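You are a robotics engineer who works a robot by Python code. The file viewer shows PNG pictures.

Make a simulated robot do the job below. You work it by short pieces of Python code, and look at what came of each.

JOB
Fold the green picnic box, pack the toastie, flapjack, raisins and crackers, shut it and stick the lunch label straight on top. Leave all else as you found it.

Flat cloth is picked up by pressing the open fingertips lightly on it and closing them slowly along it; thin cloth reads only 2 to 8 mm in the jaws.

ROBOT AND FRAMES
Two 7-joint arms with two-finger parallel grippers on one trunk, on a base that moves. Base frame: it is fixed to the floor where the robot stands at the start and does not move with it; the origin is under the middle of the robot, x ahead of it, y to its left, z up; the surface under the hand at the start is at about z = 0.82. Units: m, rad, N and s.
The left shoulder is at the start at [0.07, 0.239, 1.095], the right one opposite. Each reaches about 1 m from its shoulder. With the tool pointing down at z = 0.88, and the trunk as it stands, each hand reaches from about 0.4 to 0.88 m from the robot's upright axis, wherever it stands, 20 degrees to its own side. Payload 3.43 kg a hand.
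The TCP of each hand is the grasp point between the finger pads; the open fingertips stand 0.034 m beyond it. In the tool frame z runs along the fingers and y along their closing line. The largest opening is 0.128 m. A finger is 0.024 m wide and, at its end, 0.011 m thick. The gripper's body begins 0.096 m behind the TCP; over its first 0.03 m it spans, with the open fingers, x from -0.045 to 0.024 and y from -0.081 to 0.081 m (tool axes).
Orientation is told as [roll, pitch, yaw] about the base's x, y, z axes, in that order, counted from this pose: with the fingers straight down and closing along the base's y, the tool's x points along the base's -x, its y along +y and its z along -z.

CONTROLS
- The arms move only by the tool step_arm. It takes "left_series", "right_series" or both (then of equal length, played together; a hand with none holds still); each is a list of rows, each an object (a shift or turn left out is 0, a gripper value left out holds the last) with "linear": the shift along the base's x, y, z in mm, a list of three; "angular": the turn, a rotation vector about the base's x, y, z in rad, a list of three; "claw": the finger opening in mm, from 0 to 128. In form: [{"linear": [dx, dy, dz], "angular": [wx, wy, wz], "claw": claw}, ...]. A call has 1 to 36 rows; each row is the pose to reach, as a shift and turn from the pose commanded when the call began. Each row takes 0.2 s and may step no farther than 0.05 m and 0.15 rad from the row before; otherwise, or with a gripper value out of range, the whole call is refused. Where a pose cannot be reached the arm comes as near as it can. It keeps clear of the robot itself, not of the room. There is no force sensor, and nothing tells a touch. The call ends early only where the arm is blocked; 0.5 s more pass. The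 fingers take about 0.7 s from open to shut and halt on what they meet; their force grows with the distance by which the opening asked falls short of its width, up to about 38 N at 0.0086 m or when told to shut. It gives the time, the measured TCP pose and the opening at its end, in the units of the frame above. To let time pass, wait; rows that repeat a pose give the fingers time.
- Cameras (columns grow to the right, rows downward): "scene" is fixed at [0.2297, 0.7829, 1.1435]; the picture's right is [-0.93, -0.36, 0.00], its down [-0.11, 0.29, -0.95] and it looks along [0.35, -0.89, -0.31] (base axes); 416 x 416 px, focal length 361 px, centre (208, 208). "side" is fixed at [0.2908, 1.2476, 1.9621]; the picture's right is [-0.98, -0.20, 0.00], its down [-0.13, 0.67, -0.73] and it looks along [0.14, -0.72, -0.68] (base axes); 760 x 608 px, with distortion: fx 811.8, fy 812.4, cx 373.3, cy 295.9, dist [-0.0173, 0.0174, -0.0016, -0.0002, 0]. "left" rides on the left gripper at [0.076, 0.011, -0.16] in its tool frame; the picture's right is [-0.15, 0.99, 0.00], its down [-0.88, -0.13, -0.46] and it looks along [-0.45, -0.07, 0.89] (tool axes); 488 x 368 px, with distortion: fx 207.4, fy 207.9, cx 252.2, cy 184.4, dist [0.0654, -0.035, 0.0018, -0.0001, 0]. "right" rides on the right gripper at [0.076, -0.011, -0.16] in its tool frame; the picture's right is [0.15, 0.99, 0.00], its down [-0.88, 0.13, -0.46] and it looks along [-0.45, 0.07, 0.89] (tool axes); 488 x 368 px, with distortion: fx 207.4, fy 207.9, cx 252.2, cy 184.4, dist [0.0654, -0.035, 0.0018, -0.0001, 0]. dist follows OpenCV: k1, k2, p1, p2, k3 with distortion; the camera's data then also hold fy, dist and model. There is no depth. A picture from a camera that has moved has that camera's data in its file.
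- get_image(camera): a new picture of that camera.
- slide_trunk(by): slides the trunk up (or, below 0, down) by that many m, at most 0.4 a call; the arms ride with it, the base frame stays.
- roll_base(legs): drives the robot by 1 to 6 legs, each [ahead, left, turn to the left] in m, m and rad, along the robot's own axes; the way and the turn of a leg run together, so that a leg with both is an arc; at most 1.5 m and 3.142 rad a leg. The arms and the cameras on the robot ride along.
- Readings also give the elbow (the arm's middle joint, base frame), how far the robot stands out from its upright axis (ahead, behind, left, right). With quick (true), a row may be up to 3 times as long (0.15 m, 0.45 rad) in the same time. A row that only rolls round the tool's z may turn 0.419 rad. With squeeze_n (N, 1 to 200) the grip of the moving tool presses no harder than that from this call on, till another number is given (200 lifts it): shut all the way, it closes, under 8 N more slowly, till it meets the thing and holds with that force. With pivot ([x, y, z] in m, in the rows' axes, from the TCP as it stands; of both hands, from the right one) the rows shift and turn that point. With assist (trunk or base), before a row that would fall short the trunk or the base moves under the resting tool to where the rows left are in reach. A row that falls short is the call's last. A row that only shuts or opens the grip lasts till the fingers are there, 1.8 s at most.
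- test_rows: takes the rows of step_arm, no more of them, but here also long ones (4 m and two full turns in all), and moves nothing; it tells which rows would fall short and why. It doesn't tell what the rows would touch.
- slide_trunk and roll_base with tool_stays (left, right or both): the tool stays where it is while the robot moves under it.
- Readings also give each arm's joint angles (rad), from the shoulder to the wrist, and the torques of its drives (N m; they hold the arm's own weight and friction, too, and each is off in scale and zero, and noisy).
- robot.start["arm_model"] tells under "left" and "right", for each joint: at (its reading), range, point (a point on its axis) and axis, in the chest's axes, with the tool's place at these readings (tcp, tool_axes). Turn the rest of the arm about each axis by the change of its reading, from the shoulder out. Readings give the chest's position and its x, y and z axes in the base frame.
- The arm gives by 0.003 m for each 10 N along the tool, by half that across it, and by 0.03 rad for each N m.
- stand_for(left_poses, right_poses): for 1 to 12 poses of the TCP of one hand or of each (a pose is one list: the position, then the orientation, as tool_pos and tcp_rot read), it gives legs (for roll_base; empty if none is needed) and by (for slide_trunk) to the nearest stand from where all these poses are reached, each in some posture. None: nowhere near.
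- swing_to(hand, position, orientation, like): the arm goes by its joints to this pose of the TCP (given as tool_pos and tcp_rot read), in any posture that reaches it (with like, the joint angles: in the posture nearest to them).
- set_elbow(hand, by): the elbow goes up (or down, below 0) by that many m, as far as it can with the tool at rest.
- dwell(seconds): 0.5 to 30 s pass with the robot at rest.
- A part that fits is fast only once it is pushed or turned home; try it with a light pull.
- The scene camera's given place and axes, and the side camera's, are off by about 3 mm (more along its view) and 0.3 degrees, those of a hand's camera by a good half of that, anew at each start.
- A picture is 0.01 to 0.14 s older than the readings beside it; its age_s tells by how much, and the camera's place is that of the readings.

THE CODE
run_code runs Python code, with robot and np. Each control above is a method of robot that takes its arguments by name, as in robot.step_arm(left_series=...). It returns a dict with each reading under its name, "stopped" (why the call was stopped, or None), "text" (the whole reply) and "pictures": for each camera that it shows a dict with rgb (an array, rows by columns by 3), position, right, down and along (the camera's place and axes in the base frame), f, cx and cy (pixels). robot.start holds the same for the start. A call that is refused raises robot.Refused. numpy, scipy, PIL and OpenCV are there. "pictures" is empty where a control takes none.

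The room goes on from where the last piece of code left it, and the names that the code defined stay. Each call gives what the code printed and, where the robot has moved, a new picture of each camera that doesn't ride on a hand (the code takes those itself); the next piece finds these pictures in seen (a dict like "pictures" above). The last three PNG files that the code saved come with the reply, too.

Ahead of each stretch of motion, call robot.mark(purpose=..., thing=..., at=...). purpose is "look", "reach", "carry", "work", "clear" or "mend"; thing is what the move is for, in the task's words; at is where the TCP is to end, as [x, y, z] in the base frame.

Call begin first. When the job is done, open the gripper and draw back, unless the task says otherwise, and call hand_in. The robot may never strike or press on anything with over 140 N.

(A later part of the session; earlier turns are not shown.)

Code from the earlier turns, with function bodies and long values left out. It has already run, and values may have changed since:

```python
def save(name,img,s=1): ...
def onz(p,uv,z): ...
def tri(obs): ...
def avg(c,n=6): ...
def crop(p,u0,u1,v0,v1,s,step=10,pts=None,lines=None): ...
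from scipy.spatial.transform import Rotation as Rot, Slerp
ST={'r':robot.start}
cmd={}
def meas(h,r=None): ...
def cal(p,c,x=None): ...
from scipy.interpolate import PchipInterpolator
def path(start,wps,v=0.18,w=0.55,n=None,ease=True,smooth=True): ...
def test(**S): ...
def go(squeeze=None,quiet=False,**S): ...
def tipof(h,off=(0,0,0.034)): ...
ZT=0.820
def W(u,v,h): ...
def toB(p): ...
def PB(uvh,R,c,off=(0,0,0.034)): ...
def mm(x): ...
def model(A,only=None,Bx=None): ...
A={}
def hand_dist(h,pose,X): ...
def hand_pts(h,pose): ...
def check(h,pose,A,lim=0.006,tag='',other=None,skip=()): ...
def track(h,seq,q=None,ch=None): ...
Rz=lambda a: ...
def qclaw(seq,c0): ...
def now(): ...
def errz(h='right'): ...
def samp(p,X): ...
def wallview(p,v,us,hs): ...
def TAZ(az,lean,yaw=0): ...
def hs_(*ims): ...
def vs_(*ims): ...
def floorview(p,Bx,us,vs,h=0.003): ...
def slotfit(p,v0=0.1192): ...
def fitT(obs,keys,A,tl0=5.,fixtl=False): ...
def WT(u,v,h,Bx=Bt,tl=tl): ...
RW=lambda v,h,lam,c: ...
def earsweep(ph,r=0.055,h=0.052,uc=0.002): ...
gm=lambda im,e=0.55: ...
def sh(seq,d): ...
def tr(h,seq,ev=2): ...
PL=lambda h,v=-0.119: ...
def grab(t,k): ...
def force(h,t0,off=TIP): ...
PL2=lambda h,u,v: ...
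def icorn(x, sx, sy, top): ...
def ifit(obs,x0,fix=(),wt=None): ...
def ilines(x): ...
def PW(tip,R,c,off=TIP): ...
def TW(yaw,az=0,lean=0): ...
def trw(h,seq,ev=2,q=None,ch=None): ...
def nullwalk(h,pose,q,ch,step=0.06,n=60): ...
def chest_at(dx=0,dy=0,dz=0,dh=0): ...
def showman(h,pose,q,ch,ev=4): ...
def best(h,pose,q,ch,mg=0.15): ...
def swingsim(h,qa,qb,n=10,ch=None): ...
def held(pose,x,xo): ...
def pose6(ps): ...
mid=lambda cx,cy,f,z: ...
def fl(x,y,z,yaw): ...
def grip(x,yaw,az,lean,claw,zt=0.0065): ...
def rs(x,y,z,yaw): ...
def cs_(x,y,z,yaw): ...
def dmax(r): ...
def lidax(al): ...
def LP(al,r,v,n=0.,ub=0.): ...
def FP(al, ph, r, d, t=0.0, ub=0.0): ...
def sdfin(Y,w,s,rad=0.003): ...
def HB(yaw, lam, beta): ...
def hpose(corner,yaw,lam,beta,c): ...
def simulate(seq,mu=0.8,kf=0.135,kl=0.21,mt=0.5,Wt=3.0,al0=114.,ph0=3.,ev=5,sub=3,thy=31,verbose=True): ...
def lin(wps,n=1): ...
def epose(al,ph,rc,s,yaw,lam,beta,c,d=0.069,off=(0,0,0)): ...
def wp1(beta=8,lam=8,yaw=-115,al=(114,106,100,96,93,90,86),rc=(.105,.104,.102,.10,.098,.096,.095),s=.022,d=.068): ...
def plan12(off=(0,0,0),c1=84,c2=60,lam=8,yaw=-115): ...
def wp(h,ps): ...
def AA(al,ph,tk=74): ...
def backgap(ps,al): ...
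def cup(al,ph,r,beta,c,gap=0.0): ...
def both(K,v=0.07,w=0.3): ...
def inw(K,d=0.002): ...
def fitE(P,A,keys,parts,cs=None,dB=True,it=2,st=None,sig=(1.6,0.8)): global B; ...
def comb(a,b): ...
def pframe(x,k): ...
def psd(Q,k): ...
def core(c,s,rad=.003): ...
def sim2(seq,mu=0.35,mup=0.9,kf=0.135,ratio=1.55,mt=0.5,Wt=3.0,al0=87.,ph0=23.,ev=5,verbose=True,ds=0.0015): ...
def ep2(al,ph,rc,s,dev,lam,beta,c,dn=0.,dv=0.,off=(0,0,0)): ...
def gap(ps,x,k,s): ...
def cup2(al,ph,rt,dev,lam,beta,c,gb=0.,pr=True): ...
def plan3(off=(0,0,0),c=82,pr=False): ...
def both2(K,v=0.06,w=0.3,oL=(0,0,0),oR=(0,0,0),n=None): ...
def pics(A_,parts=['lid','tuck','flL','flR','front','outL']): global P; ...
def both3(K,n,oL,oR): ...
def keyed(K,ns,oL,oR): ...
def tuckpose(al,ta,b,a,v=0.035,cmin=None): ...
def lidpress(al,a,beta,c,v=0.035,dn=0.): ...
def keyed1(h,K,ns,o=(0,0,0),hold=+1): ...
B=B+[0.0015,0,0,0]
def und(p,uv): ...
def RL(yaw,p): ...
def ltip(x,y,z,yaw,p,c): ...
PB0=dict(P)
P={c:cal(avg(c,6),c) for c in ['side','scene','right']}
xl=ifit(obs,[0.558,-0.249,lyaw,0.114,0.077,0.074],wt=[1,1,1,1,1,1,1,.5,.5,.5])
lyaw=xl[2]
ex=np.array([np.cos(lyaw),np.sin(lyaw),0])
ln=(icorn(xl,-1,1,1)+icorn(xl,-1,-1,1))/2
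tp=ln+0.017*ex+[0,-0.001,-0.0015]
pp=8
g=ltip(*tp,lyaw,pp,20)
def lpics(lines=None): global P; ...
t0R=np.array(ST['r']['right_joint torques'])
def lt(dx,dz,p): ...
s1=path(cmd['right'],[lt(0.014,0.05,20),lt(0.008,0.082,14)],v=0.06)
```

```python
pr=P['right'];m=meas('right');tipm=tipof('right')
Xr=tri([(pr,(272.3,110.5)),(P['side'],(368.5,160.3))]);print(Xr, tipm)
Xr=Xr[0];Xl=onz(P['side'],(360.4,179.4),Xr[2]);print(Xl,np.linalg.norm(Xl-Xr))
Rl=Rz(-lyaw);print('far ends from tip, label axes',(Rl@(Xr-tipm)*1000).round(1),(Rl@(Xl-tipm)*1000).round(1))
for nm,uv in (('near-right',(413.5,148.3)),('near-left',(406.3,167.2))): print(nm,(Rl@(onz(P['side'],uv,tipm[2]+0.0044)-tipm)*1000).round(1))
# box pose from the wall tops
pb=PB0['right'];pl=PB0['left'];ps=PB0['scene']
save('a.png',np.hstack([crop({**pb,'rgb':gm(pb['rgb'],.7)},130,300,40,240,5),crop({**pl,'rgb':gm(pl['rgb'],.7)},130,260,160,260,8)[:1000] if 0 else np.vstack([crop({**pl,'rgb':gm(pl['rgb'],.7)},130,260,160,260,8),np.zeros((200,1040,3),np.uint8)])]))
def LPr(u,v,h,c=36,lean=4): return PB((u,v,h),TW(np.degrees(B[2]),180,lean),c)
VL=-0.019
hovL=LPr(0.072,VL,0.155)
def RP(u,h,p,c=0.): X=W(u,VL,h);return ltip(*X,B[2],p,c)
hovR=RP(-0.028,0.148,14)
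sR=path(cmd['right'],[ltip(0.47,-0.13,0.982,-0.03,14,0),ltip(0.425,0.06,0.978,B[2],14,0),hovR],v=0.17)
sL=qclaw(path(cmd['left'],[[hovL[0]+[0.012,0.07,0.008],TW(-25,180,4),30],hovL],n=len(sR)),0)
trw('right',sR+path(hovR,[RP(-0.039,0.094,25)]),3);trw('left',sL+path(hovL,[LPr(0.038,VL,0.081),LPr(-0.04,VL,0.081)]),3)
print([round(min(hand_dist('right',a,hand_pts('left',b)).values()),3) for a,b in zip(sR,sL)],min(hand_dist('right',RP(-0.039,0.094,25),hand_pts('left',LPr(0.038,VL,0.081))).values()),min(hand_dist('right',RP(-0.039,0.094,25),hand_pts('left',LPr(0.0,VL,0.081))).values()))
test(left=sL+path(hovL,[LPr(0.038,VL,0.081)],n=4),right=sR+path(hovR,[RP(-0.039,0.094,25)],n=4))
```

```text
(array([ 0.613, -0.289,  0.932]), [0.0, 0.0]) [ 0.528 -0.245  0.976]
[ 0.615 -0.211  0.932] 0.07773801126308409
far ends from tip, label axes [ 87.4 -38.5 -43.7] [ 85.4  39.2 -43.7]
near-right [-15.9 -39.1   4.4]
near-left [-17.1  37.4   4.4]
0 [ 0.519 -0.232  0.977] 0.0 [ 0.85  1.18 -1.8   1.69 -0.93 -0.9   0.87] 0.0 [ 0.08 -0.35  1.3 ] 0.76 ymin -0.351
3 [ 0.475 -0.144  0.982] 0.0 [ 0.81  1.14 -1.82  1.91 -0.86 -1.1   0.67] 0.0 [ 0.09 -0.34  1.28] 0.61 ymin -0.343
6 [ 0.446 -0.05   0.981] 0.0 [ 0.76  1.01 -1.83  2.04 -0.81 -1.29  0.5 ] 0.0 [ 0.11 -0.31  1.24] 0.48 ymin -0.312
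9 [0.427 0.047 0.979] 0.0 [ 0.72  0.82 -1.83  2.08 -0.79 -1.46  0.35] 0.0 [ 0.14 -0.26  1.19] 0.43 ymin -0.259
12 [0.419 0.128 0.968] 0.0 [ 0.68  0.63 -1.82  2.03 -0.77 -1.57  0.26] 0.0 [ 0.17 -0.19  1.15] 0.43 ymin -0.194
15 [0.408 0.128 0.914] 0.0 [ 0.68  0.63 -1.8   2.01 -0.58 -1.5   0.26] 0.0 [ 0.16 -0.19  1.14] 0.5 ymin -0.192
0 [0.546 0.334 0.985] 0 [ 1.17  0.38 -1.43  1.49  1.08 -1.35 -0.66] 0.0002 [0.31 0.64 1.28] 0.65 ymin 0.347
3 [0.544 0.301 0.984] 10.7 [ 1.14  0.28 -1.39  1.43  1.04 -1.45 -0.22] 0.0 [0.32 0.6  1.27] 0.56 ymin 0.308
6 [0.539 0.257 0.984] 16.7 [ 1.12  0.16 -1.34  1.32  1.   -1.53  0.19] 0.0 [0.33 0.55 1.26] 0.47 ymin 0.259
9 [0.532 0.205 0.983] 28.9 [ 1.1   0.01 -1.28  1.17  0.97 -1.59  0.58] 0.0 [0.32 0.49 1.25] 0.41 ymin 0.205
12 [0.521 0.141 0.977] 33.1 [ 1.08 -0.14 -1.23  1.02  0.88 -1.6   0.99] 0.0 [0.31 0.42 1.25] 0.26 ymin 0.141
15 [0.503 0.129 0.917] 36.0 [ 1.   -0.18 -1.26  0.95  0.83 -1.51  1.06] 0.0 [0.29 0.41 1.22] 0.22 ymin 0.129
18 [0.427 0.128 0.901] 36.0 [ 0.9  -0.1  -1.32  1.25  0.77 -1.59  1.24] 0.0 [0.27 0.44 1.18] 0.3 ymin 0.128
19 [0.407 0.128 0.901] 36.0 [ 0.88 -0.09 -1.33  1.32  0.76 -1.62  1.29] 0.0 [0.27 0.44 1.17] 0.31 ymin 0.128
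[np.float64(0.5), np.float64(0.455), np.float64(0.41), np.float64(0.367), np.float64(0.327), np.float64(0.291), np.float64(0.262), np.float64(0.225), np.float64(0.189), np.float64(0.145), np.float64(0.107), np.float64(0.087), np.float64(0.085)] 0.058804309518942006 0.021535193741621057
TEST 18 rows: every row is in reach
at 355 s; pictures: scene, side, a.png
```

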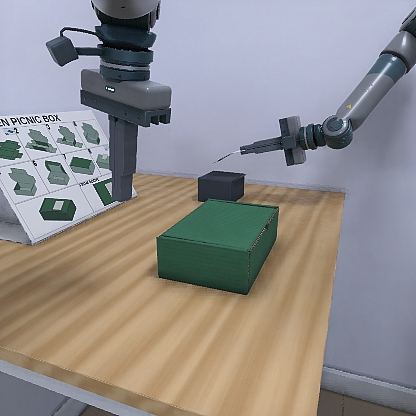

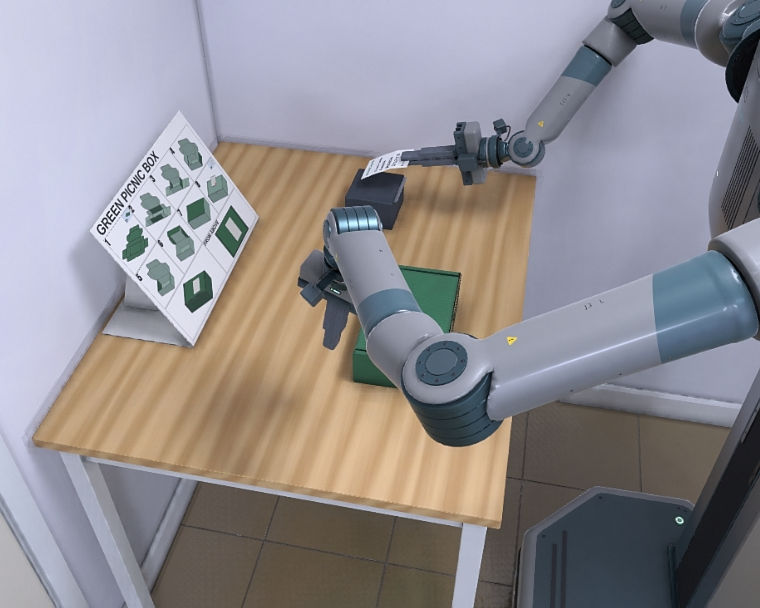

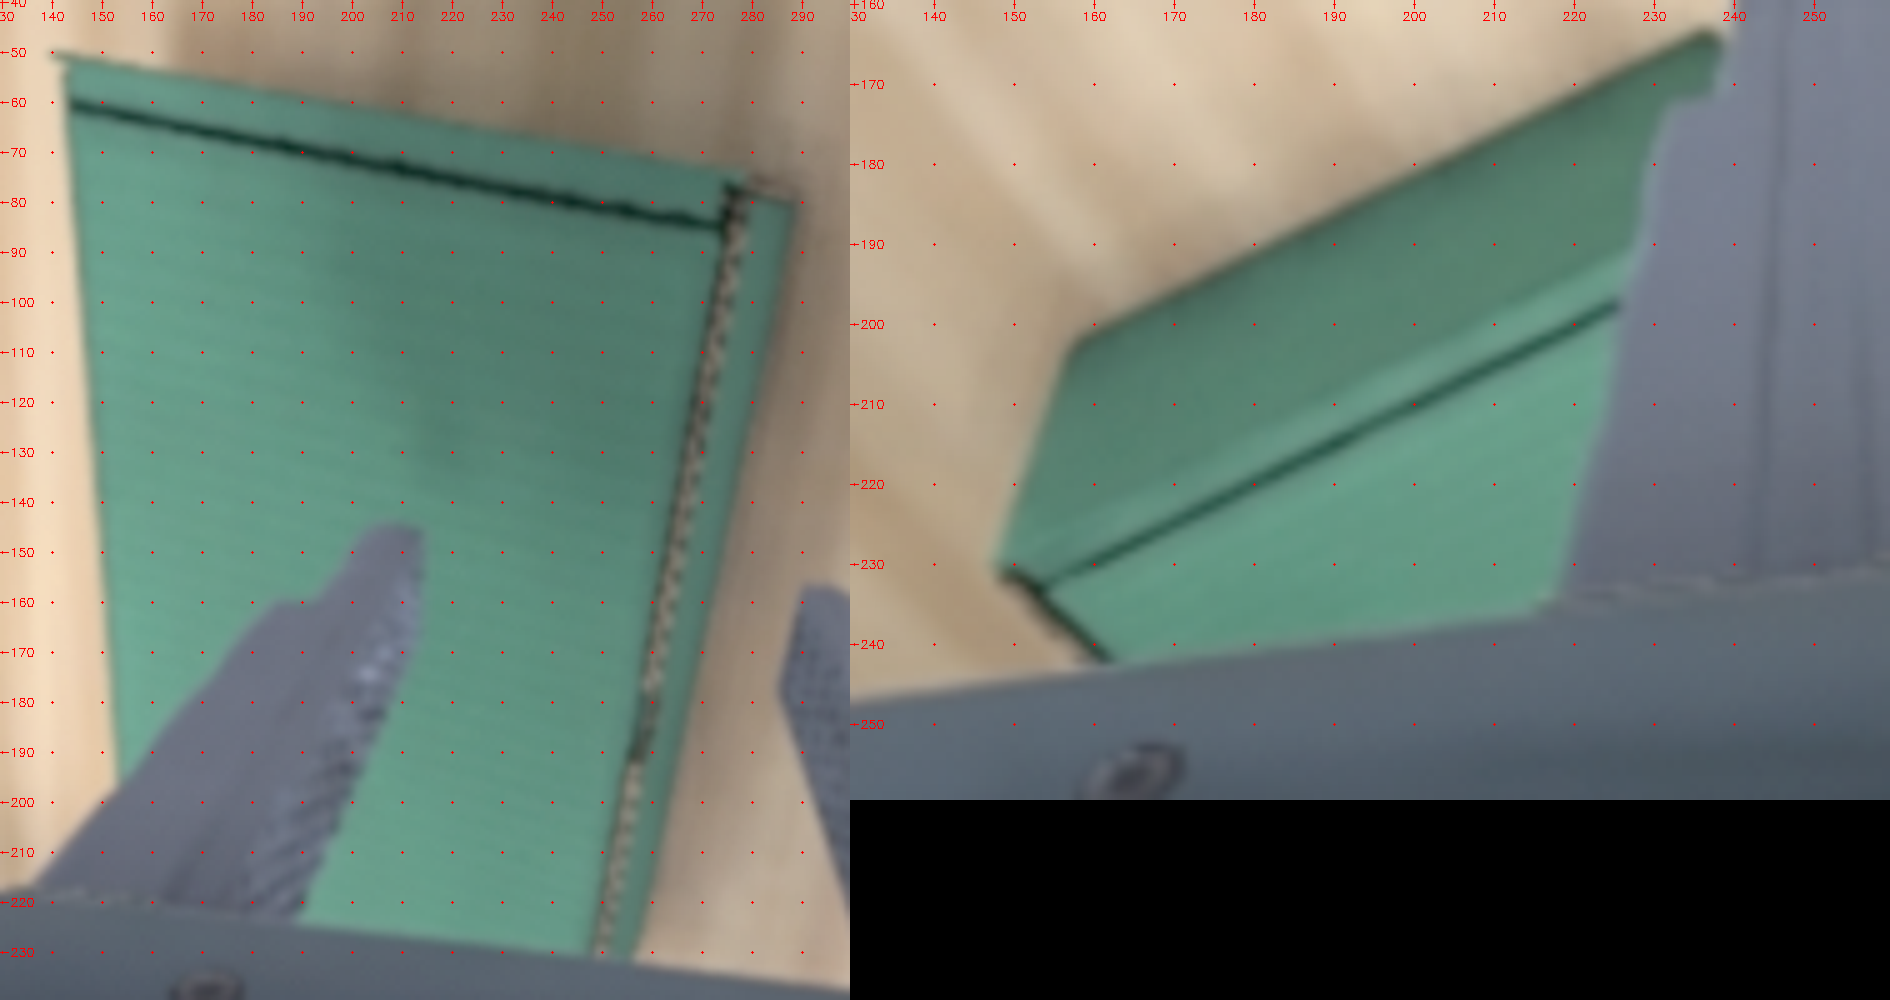

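```python
for nm,p_,uvs in (('gapR',pb,[(143.5,60.3),(274,85)]),('front',pb,[(275.5,90),(249.5,229)]),('back',pb,[(143.2,63),(153.3,195)]),('gapL',pl,[(154.5,233),(225,197.5)])):
    X=np.array([toB(onz(p_,uv,ZT+0.0805)) for uv in uvs]);d=X[1]-X[0];print(nm,X[:,:2].round(4).tolist(),round((np.degrees(np.arctan2(d[1],d[0]))+45)%90-45,2))
robot.mark(purpose='carry',thing='lunch label',at=hovR[0].tolist())
r=go(left=sL,right=sR)
def lab_lines(h=0.081,u0=0.,v0=None):
    v0=VL if v0 is None else v0;return [[W(u0+a*.0572,v0+b*.0382,h) for a,b in ((1,1),(1,-1),(-1,-1),(-1,1),(1,1))]]
def qpics():
    global P
    P={c:cal(avg(c,4),c) for c in ['side','scene','left','right']};Ls=lab_lines()+model(A,['lid'])
    save('a.png',crop({**P['left'],'rgb':gm(P['left']['rgb'],.8)},110,400,0,220,4.5,step=0,lines=Ls));save('b.png',crop(P['scene'],150,310,140,270,7,step=0,lines=lab_lines()))
    save('c.png',crop(P['right'],190,330,60,250,5,step=0,lines=lab_lines()))
qpics()
```

```text
gapR [[0.0754, -0.1175], [-0.0829, -0.1172]] -0.1
front [[-0.0854, -0.113], [-0.0853, 0.0706]] -0.04
back [[0.0761, -0.1147], [0.0769, 0.0662]] -0.24
gapL [[-0.079, 0.1154], [0.0419, 0.1165]] 0.51
left [0.5174, 0.1294, 1.0094] open 33.1 err mm [0.8 0.5 0.5] rot [ 0.002  0.001 -0.   ] 
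    q [ 1.07 -0.17 -1.21  1.02  0.85 -1.61  1.07] elbow [0.309 0.414 1.242] tau [31.41 -8.93  5.51  2.78 -0.18 -0.82 -0.11]
right [0.3867, 0.1321, 0.9758] open 0.6 err mm [ 0.7  4.5 -0.4] rot [ 0.001 -0.001  0.   ] 
    q [ 0.69  0.62 -1.83  2.04 -0.77 -1.6   0.26] elbow [ 0.168 -0.185  1.148] tau [17.64  7.1   5.99  8.23 -0.76 -0.18  0.24]
  t 359.3 base [-0.1321, 0.2769, 0.004] chest [-0.1259, 0.2717, 1.4331]
at 359 s; pictures: scene, side, a.png, b.png, c.png
```

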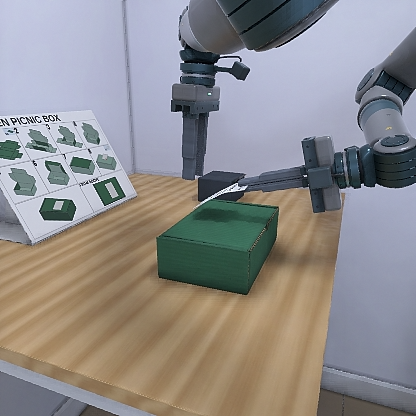

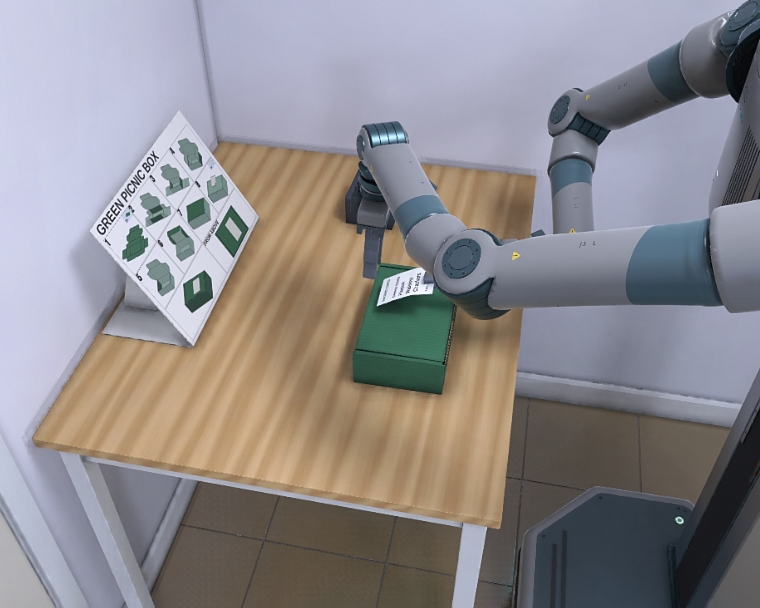

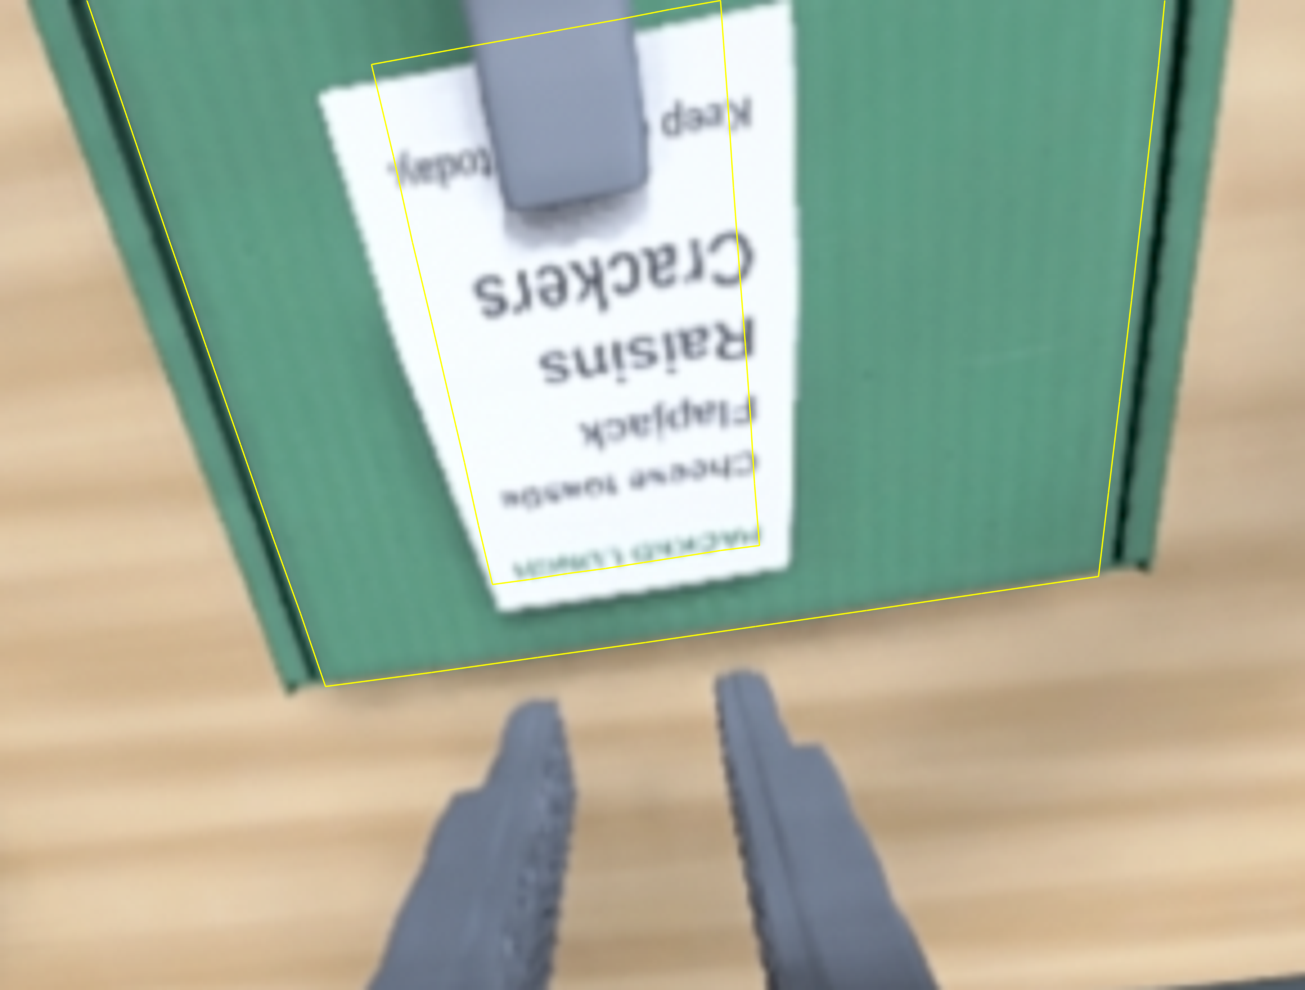

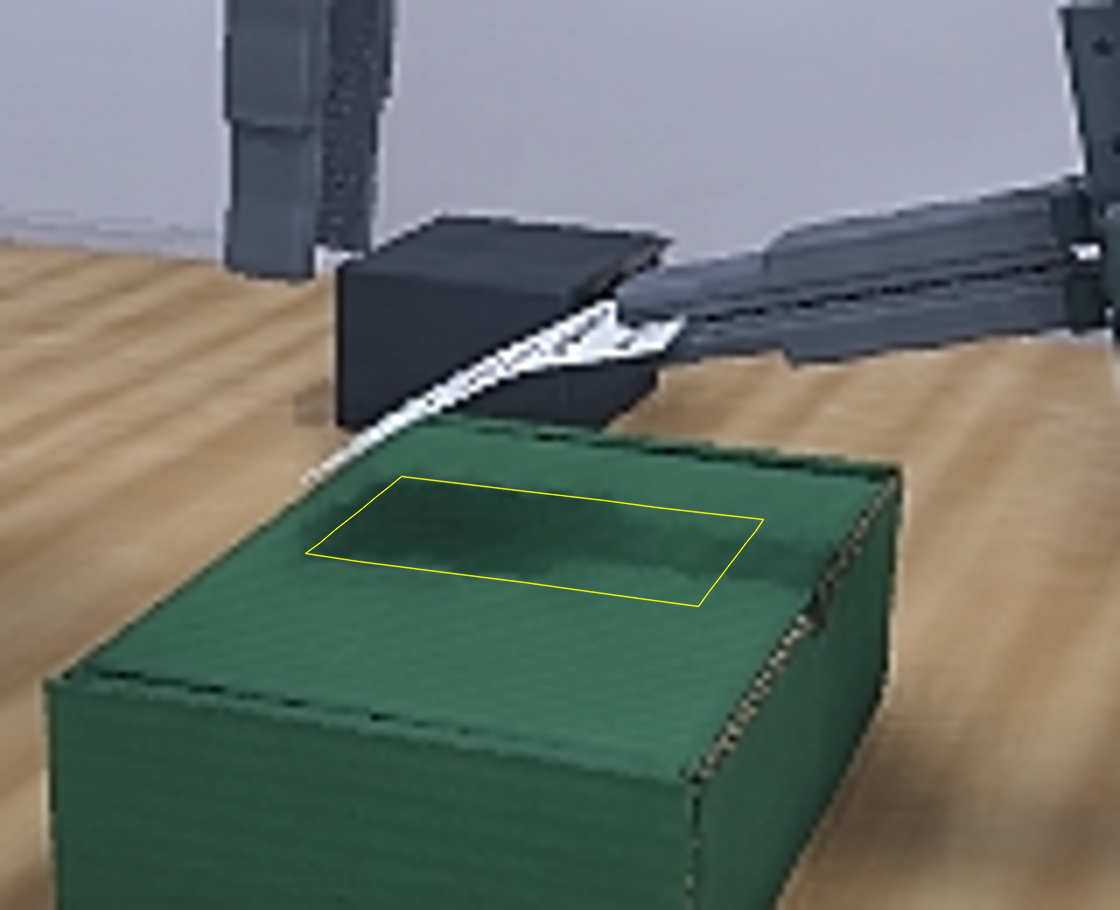

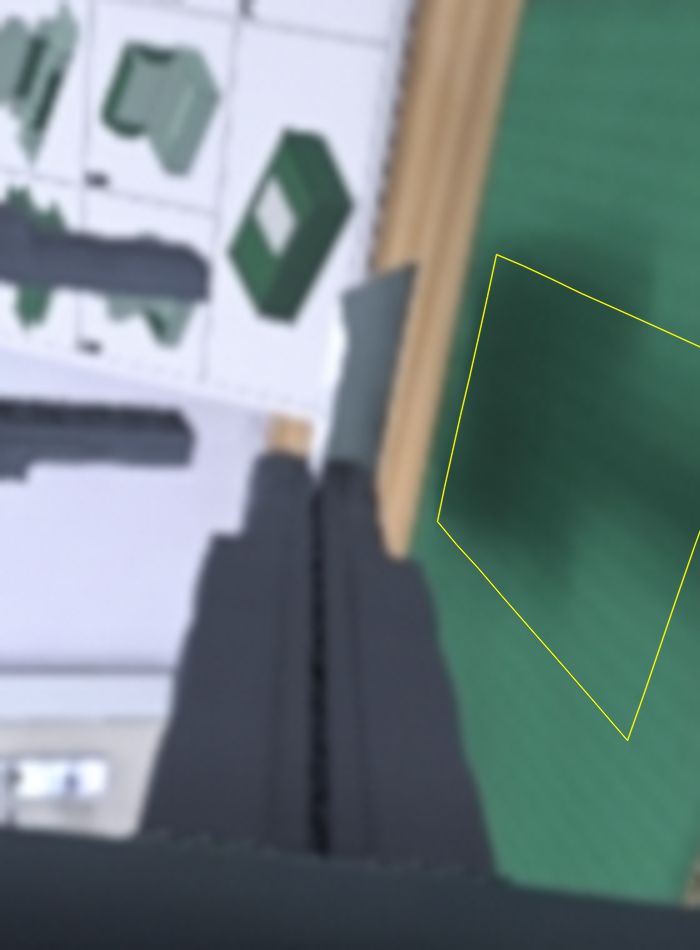

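```python
pl=P['left'];f=lambda x,y:(x/4.5+110-.5,y/4.5-.5)
tipm=tipof('right');print(toB(tipm))
fr=tri([(pl,f(498,613)),(P['right'],(190+417/5-.5,60+262/5-.5))]);print('far right',toB(fr[0]),fr[1])
zf=fr[0][2];zn=tipm[2]+0.0042
Cn=[toB(onz(pl,f(*uv),z)) for uv,z in (((319,92),zn),((791,0),zn),((498,613),zf),((789,567),zf))];print(np.round(Cn,4))
ang=lambda a,b:round((np.degrees(np.arctan2(b[1]-a[1],b[0]-a[0]))+45)%90-45,2)
print('near edge',ang(Cn[0],Cn[1]),'far edge',ang(Cn[2],Cn[3]),'axis',ang((Cn[0]+Cn[1])/2,(Cn[2]+Cn[3])/2),'widths',np.linalg.norm(Cn[0]-Cn[1]),np.linalg.norm(Cn[2]-Cn[3]))
for nm,uvs in (('gapR',[(75,0),(313,678)]),('gapL',[(1183,0),(1119,563)]),('back',[(330,682),(1105,568)])):
    X=np.array([toB(onz(pl,f(*uv),ZT+0.0805)) for uv in uvs]);print(nm,X[:,:2].round(4).tolist(),ang(*X))
```

```text
[-0.027 -0.014  0.148]
far right [ 0.059 -0.053  0.102] [0.4, 0.4]
[[-0.043 -0.053  0.152]
 [-0.044  0.023  0.152]
 [ 0.059 -0.053  0.102]
 [ 0.058  0.025  0.102]]
near edge 0.52 far edge 0.67 axis 0.27 widths 0.07653520587757089 0.07784156319573597
gapR [[-0.0764, -0.1163], [0.0775, -0.1165]] -0.08
gapL [[-0.0434, 0.1177], [0.0779, 0.1191]] 0.65
back [[0.0795, -0.1119], [0.0787, 0.1154]] 0.19
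at 359 s; pictures: none, as the robot has not moved
```

```python
VL=-0.020
def RP(u,h,p,c=0.,dy=-0.0035): X=W(u,VL,h)+[-0.0007,dy,0];return ltip(*X,B[2]-0.003,p,c)
K=[RP(-0.031,0.136,14),RP(-0.0315,0.126,14),RP(-0.0375,0.110,18),RP(-0.0405,0.0955,24)]
Ks=[cmd['right']]+K;T=np.r_[0,np.cumsum([3,1,2,3])];fp=PchipInterpolator(T,np.array([k[0] for k in Ks]));sl=Slerp(T,Rot.from_matrix([k[1] for k in Ks]))
sR=[[fp(t),sl(t).as_matrix(),0.] for t in range(1,T[-1]+1)]
cL=cmd['left'][2]
sL=path(cmd['left'],[LPr(0.056,VL,0.142,cL),LPr(0.038,VL,0.100,cL)],n=len(sR))
print([round(hand_pts('right',s)[:,2].min()-ZT,4) for s in sR][-3:]);check('right',sR[-1],A,0.01)
robot.mark(purpose='carry',thing='lunch label',at=sR[-1][0].tolist())
r=go(left=sL,right=sR);print(toB(tipof('right')),toB(tipof('left')))
qpics()
```

```text
[np.float64(0.0866), np.float64(0.0867), np.float64(0.0855)]
 tip+/lid 6.5
left [0.4815, 0.1286, 0.9554] open 33.1 err mm [-1.1  1.   1.5] rot [ 0.002  0.001 -0.   ] 
    q [ 0.98 -0.15 -1.27  1.08  0.81 -1.56  1.13] elbow [0.291 0.422 1.206] tau [ 29.64 -11.44   6.37   4.1   -0.15  -0.7   -0.1 ]
right [0.3748, 0.1245, 0.9304] open 0.6 err mm [0.1 1.5 1.1] rot [0.001 0.001 0.001] 
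    q [ 0.68  0.64 -1.82  2.03 -0.61 -1.52  0.28] elbow [ 0.167 -0.193  1.148] tau [18.19  8.05  5.96  8.29 -0.69 -0.14  0.28]
  t 361.7 base [-0.1321, 0.2769, 0.004] chest [-0.1259, 0.2715, 1.4329]
[-0.041 -0.022  0.097] [ 0.037 -0.019  0.101]
at 362 s; pictures: scene, side, a.png, b.png, c.png
```

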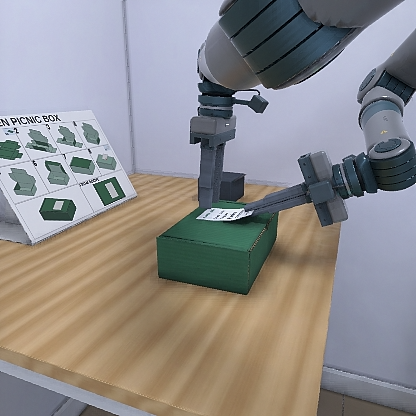

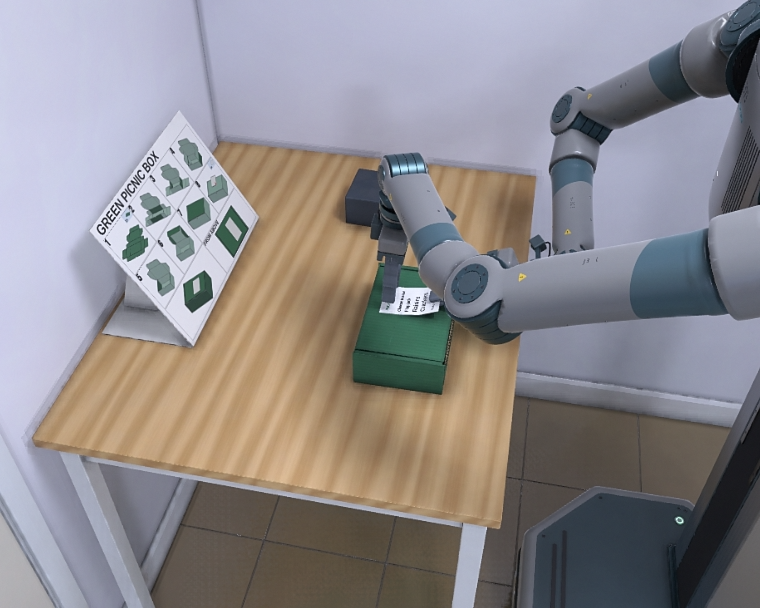

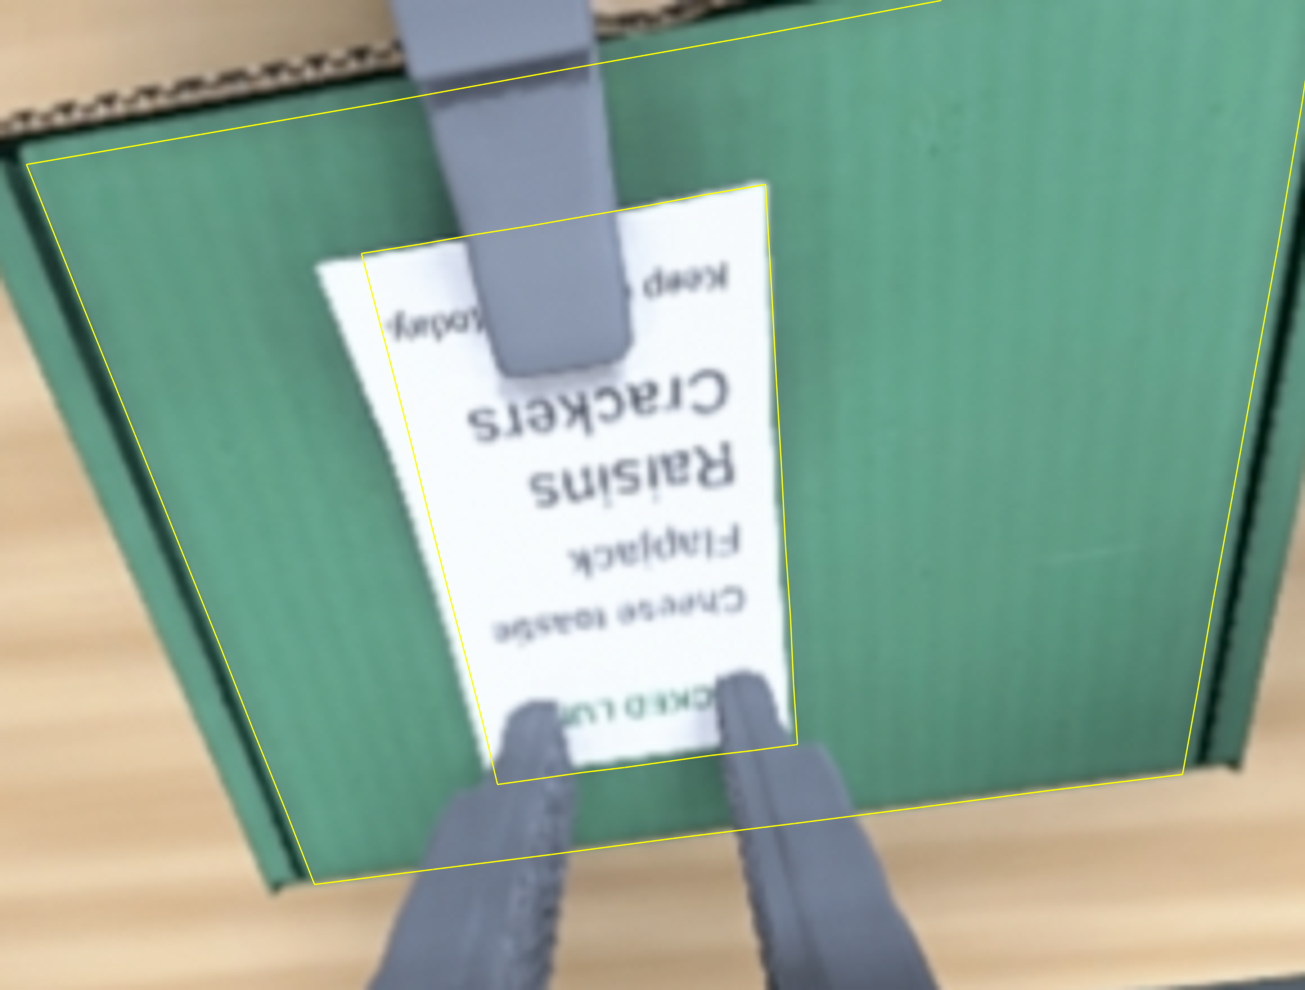

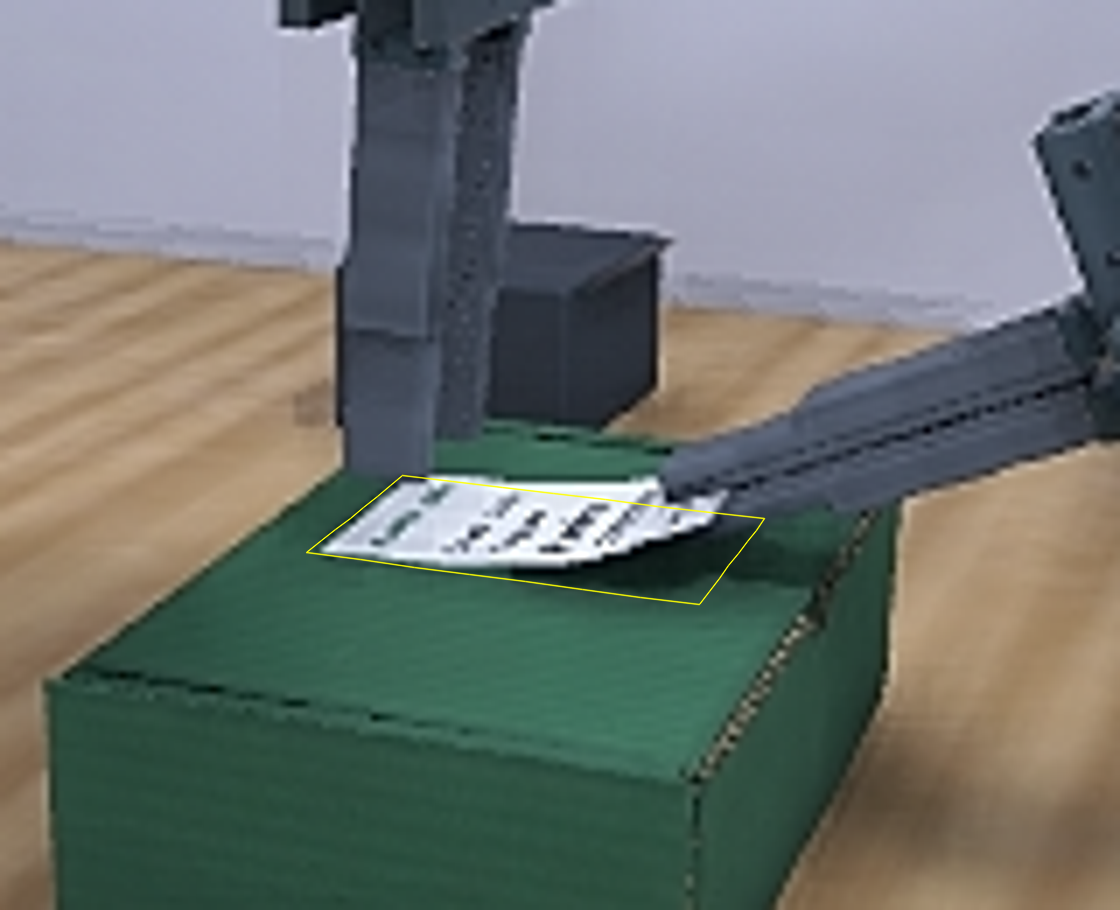

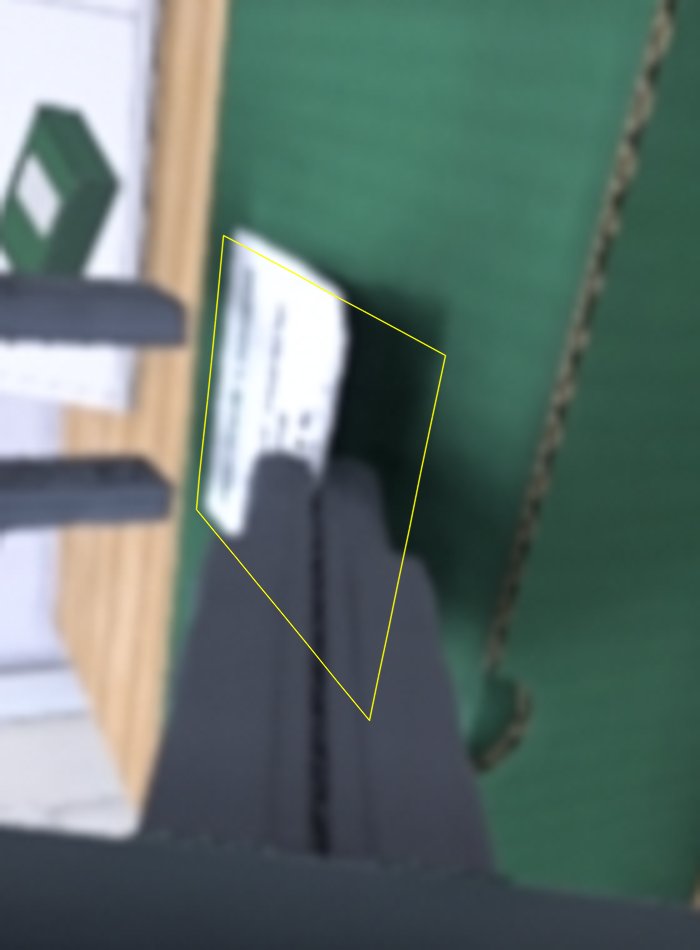

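```python
t0L=np.array(ST['r']['left_joint torques'])
pz=LPr(0.0375,-0.0225,0.0778,cL)
sL=path(cmd['left'],[LPr(0.0375,-0.0225,0.086,cL),pz],v=0.035,n=4)+[pz]
robot.mark(purpose='work',thing='lunch label',at=pz[0].tolist())
r=go(left=sL);print(toB(tipof('left')),force('left',t0L).round(1))
qpics()
```

```text
left [0.4814, 0.1257, 0.9358] open 33.1 err mm [-0.7  0.7  4.1] rot [ 0.002  0.001 -0.   ] 
    q [ 0.96 -0.16 -1.28  1.02  0.79 -1.52  1.11] elbow [0.285 0.415 1.199] tau [ 26.26 -10.4    3.48   3.41  -0.14  -0.65  -0.19]
right [0.3749, 0.1244, 0.9307] open 0.6 err mm [0.2 1.4 1.4] rot [0.001 0.001 0.001] 
    q [ 0.68  0.64 -1.82  2.03 -0.61 -1.52  0.28] elbow [ 0.163 -0.192  1.144] tau [17.09  9.    6.29  7.17 -0.62 -0.25  0.26]
  t 362.7 base [-0.1321, 0.2769, 0.004] chest [-0.1264, 0.2717, 1.433]
[ 0.037 -0.022  0.082] [ 0.1 -0.5 -6.8]
at 363 s; pictures: scene, side, a.png, b.png, c.png
```

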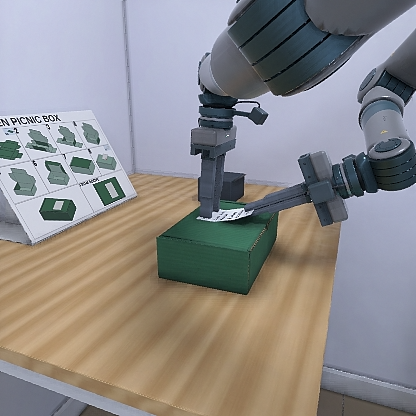

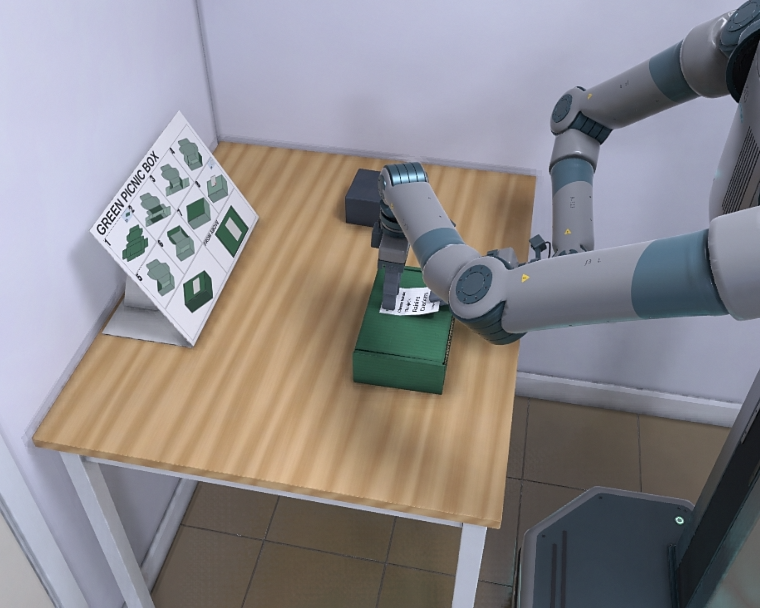

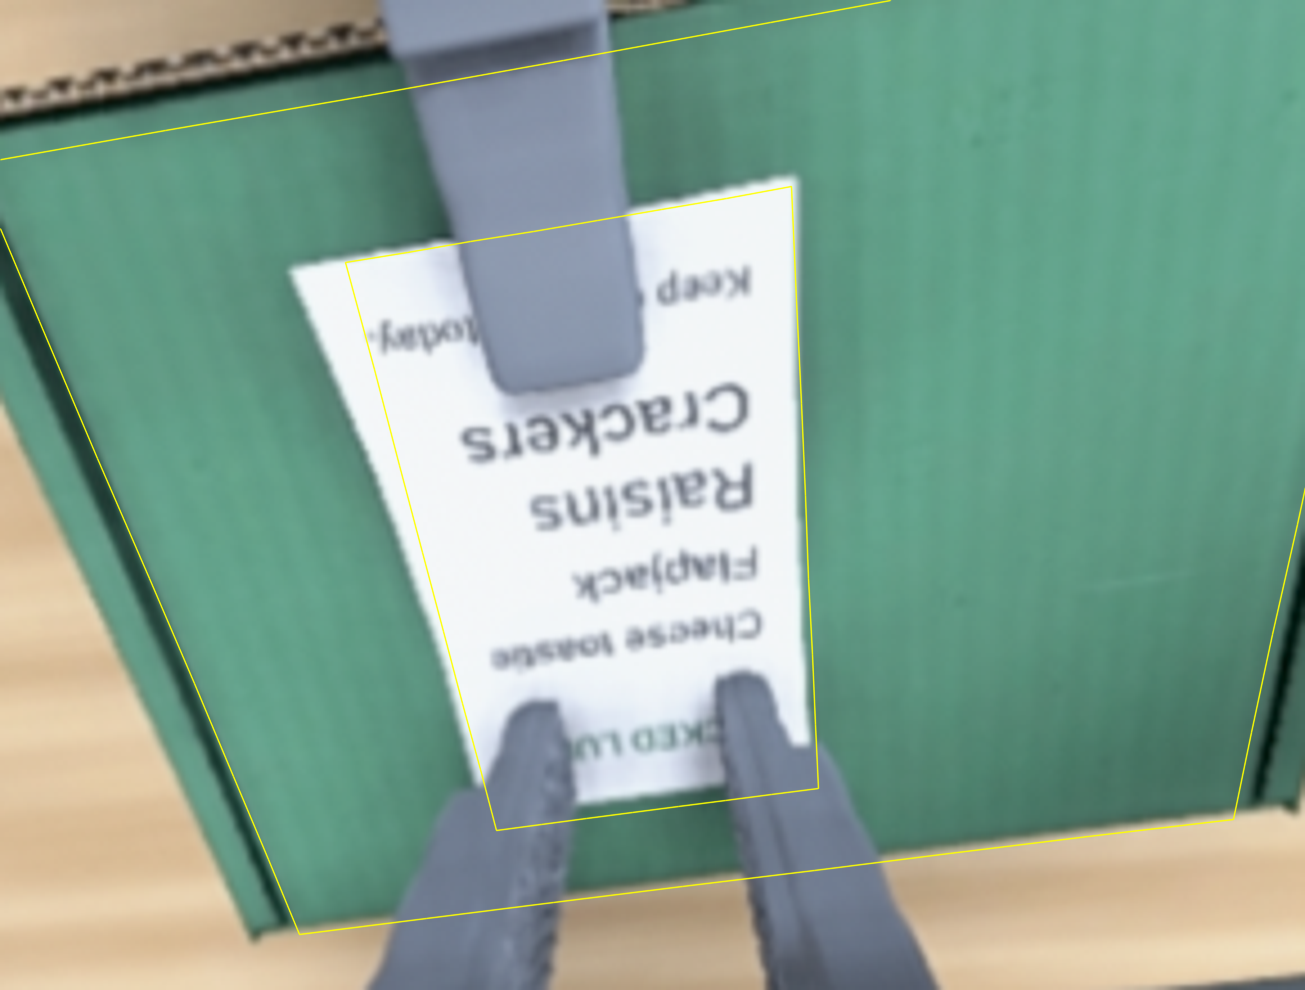

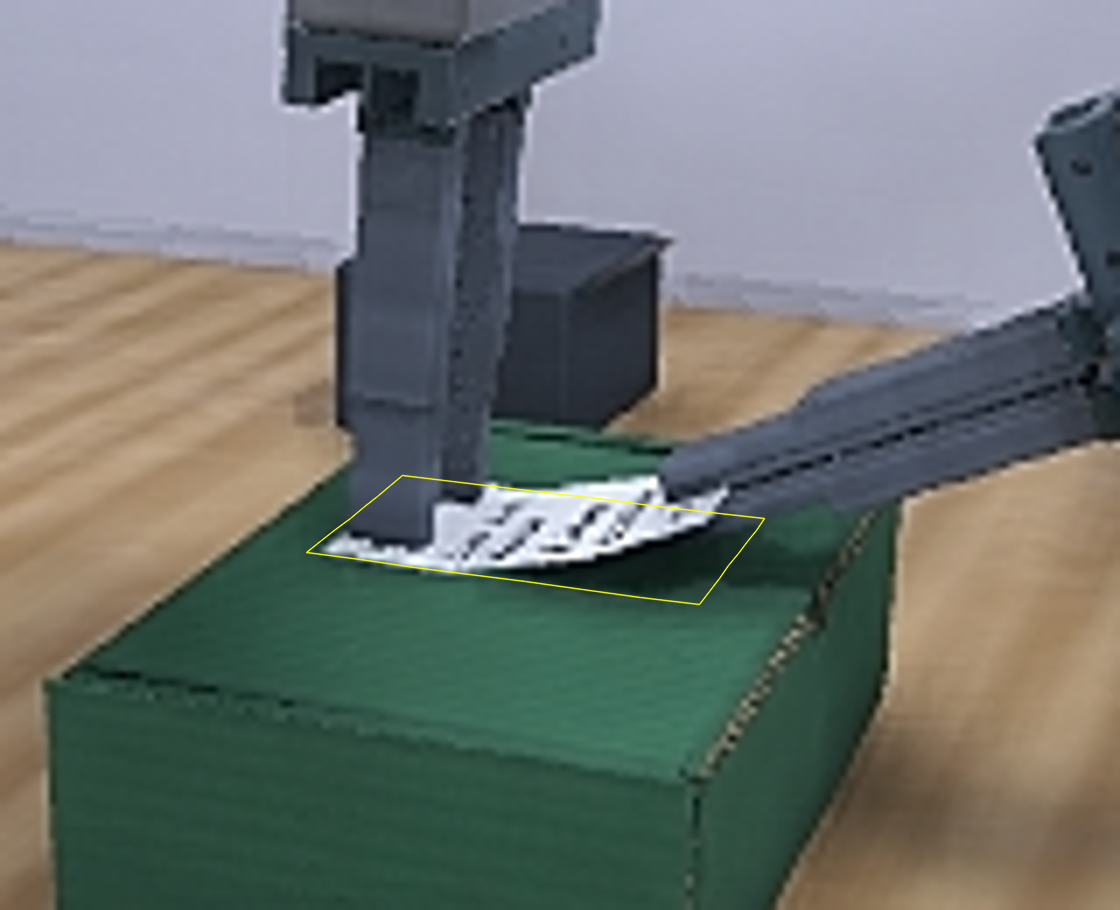

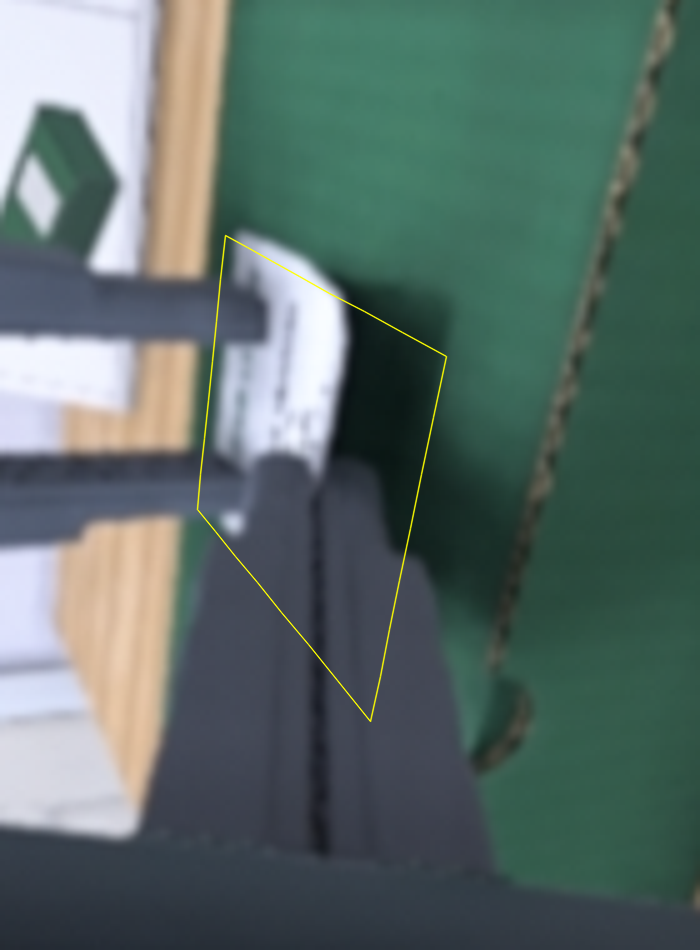

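```python
c0=cmd['right'];upv=-c0[1][:,1];print(upv)
o=[c0[0]+0.003*upv,c0[1],10.]
endR=ltip(0.305,0.04,0.97,0,30,40)
s1=[o,o]+qclaw(path(o,[[o[0]-0.03*o[1][:,2],o[1],10],[o[0]-0.065*o[1][:,2]+[0,-0.01,0.002],o[1],16],endR],v=0.11),10)
print([round(s[2]) for s in s1]);trw('right',s1,3)
print(min(hand_dist('right',s1[-1],hand_pts('left',LPr(-0.042,VL,0.081))).values()))
assert test(right=s1)
robot.mark(purpose='clear',thing='lunch label',at=endR[0].tolist())
r=go(right=s1)
qpics()
```

```text
[0.407 0.003 0.914]
[10, 10, 10, 10, 10, 16, 21, 27, 32, 37, 37]
0 [0.407 0.123 0.918] 10.0 [ 0.69  0.64 -1.82  2.02 -0.6  -1.51  0.28] 0.0 [ 0.17 -0.2   1.15] 0.49 ymin -0.195
3 [0.38  0.123 0.93 ] 10 [ 0.66  0.65 -1.84  2.09 -0.63 -1.58  0.25] 0.0 [ 0.16 -0.2   1.14] 0.42 ymin -0.200
6 [0.335 0.103 0.953] 21.4 [ 0.63  0.71 -1.87  2.24 -0.68 -1.66  0.22] 0.0 [ 0.14 -0.22  1.15] 0.27 ymin -0.223
9 [0.307 0.051 0.968] 37.3 [ 0.64  0.87 -1.9   2.37 -0.65 -1.63  0.22] 0.0 [ 0.11 -0.27  1.19] 0.14 ymin -0.273
10 [0.305 0.04  0.97 ] 37.3 [ 0.65  0.9  -1.9   2.38 -0.64 -1.61  0.23] 0.0 [ 0.11 -0.28  1.2 ] 0.13 ymin -0.284
0.06302569355293519
TEST 11 rows: every row is in reach
left [0.4816, 0.1254, 0.9356] open 32.8 err mm [-0.5  0.4  3.9] rot [-0.     0.001 -0.003] 
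    q [ 0.96 -0.17 -1.28  1.01  0.8  -1.52  1.1 ] elbow [0.285 0.413 1.2  ] tau [ 26.63 -10.16   4.19   2.73  -0.19  -0.44  -0.03]
right [0.2748, 0.0407, 0.9891] open 37.8 err mm [-0.8  0.7  2.1] rot [ 0.     0.    -0.002] 
    q [ 0.65  0.9  -1.91  2.4  -0.65 -1.62  0.22] elbow [ 0.105 -0.281  1.193] tau [12.8  13.64  5.84  8.45 -0.59  0.    0.24]
  t 365.5 base [-0.1321, 0.2769, 0.004] chest [-0.1268, 0.2717, 1.4339]
at 366 s; pictures: scene, side, a.png, b.png, c.png
```

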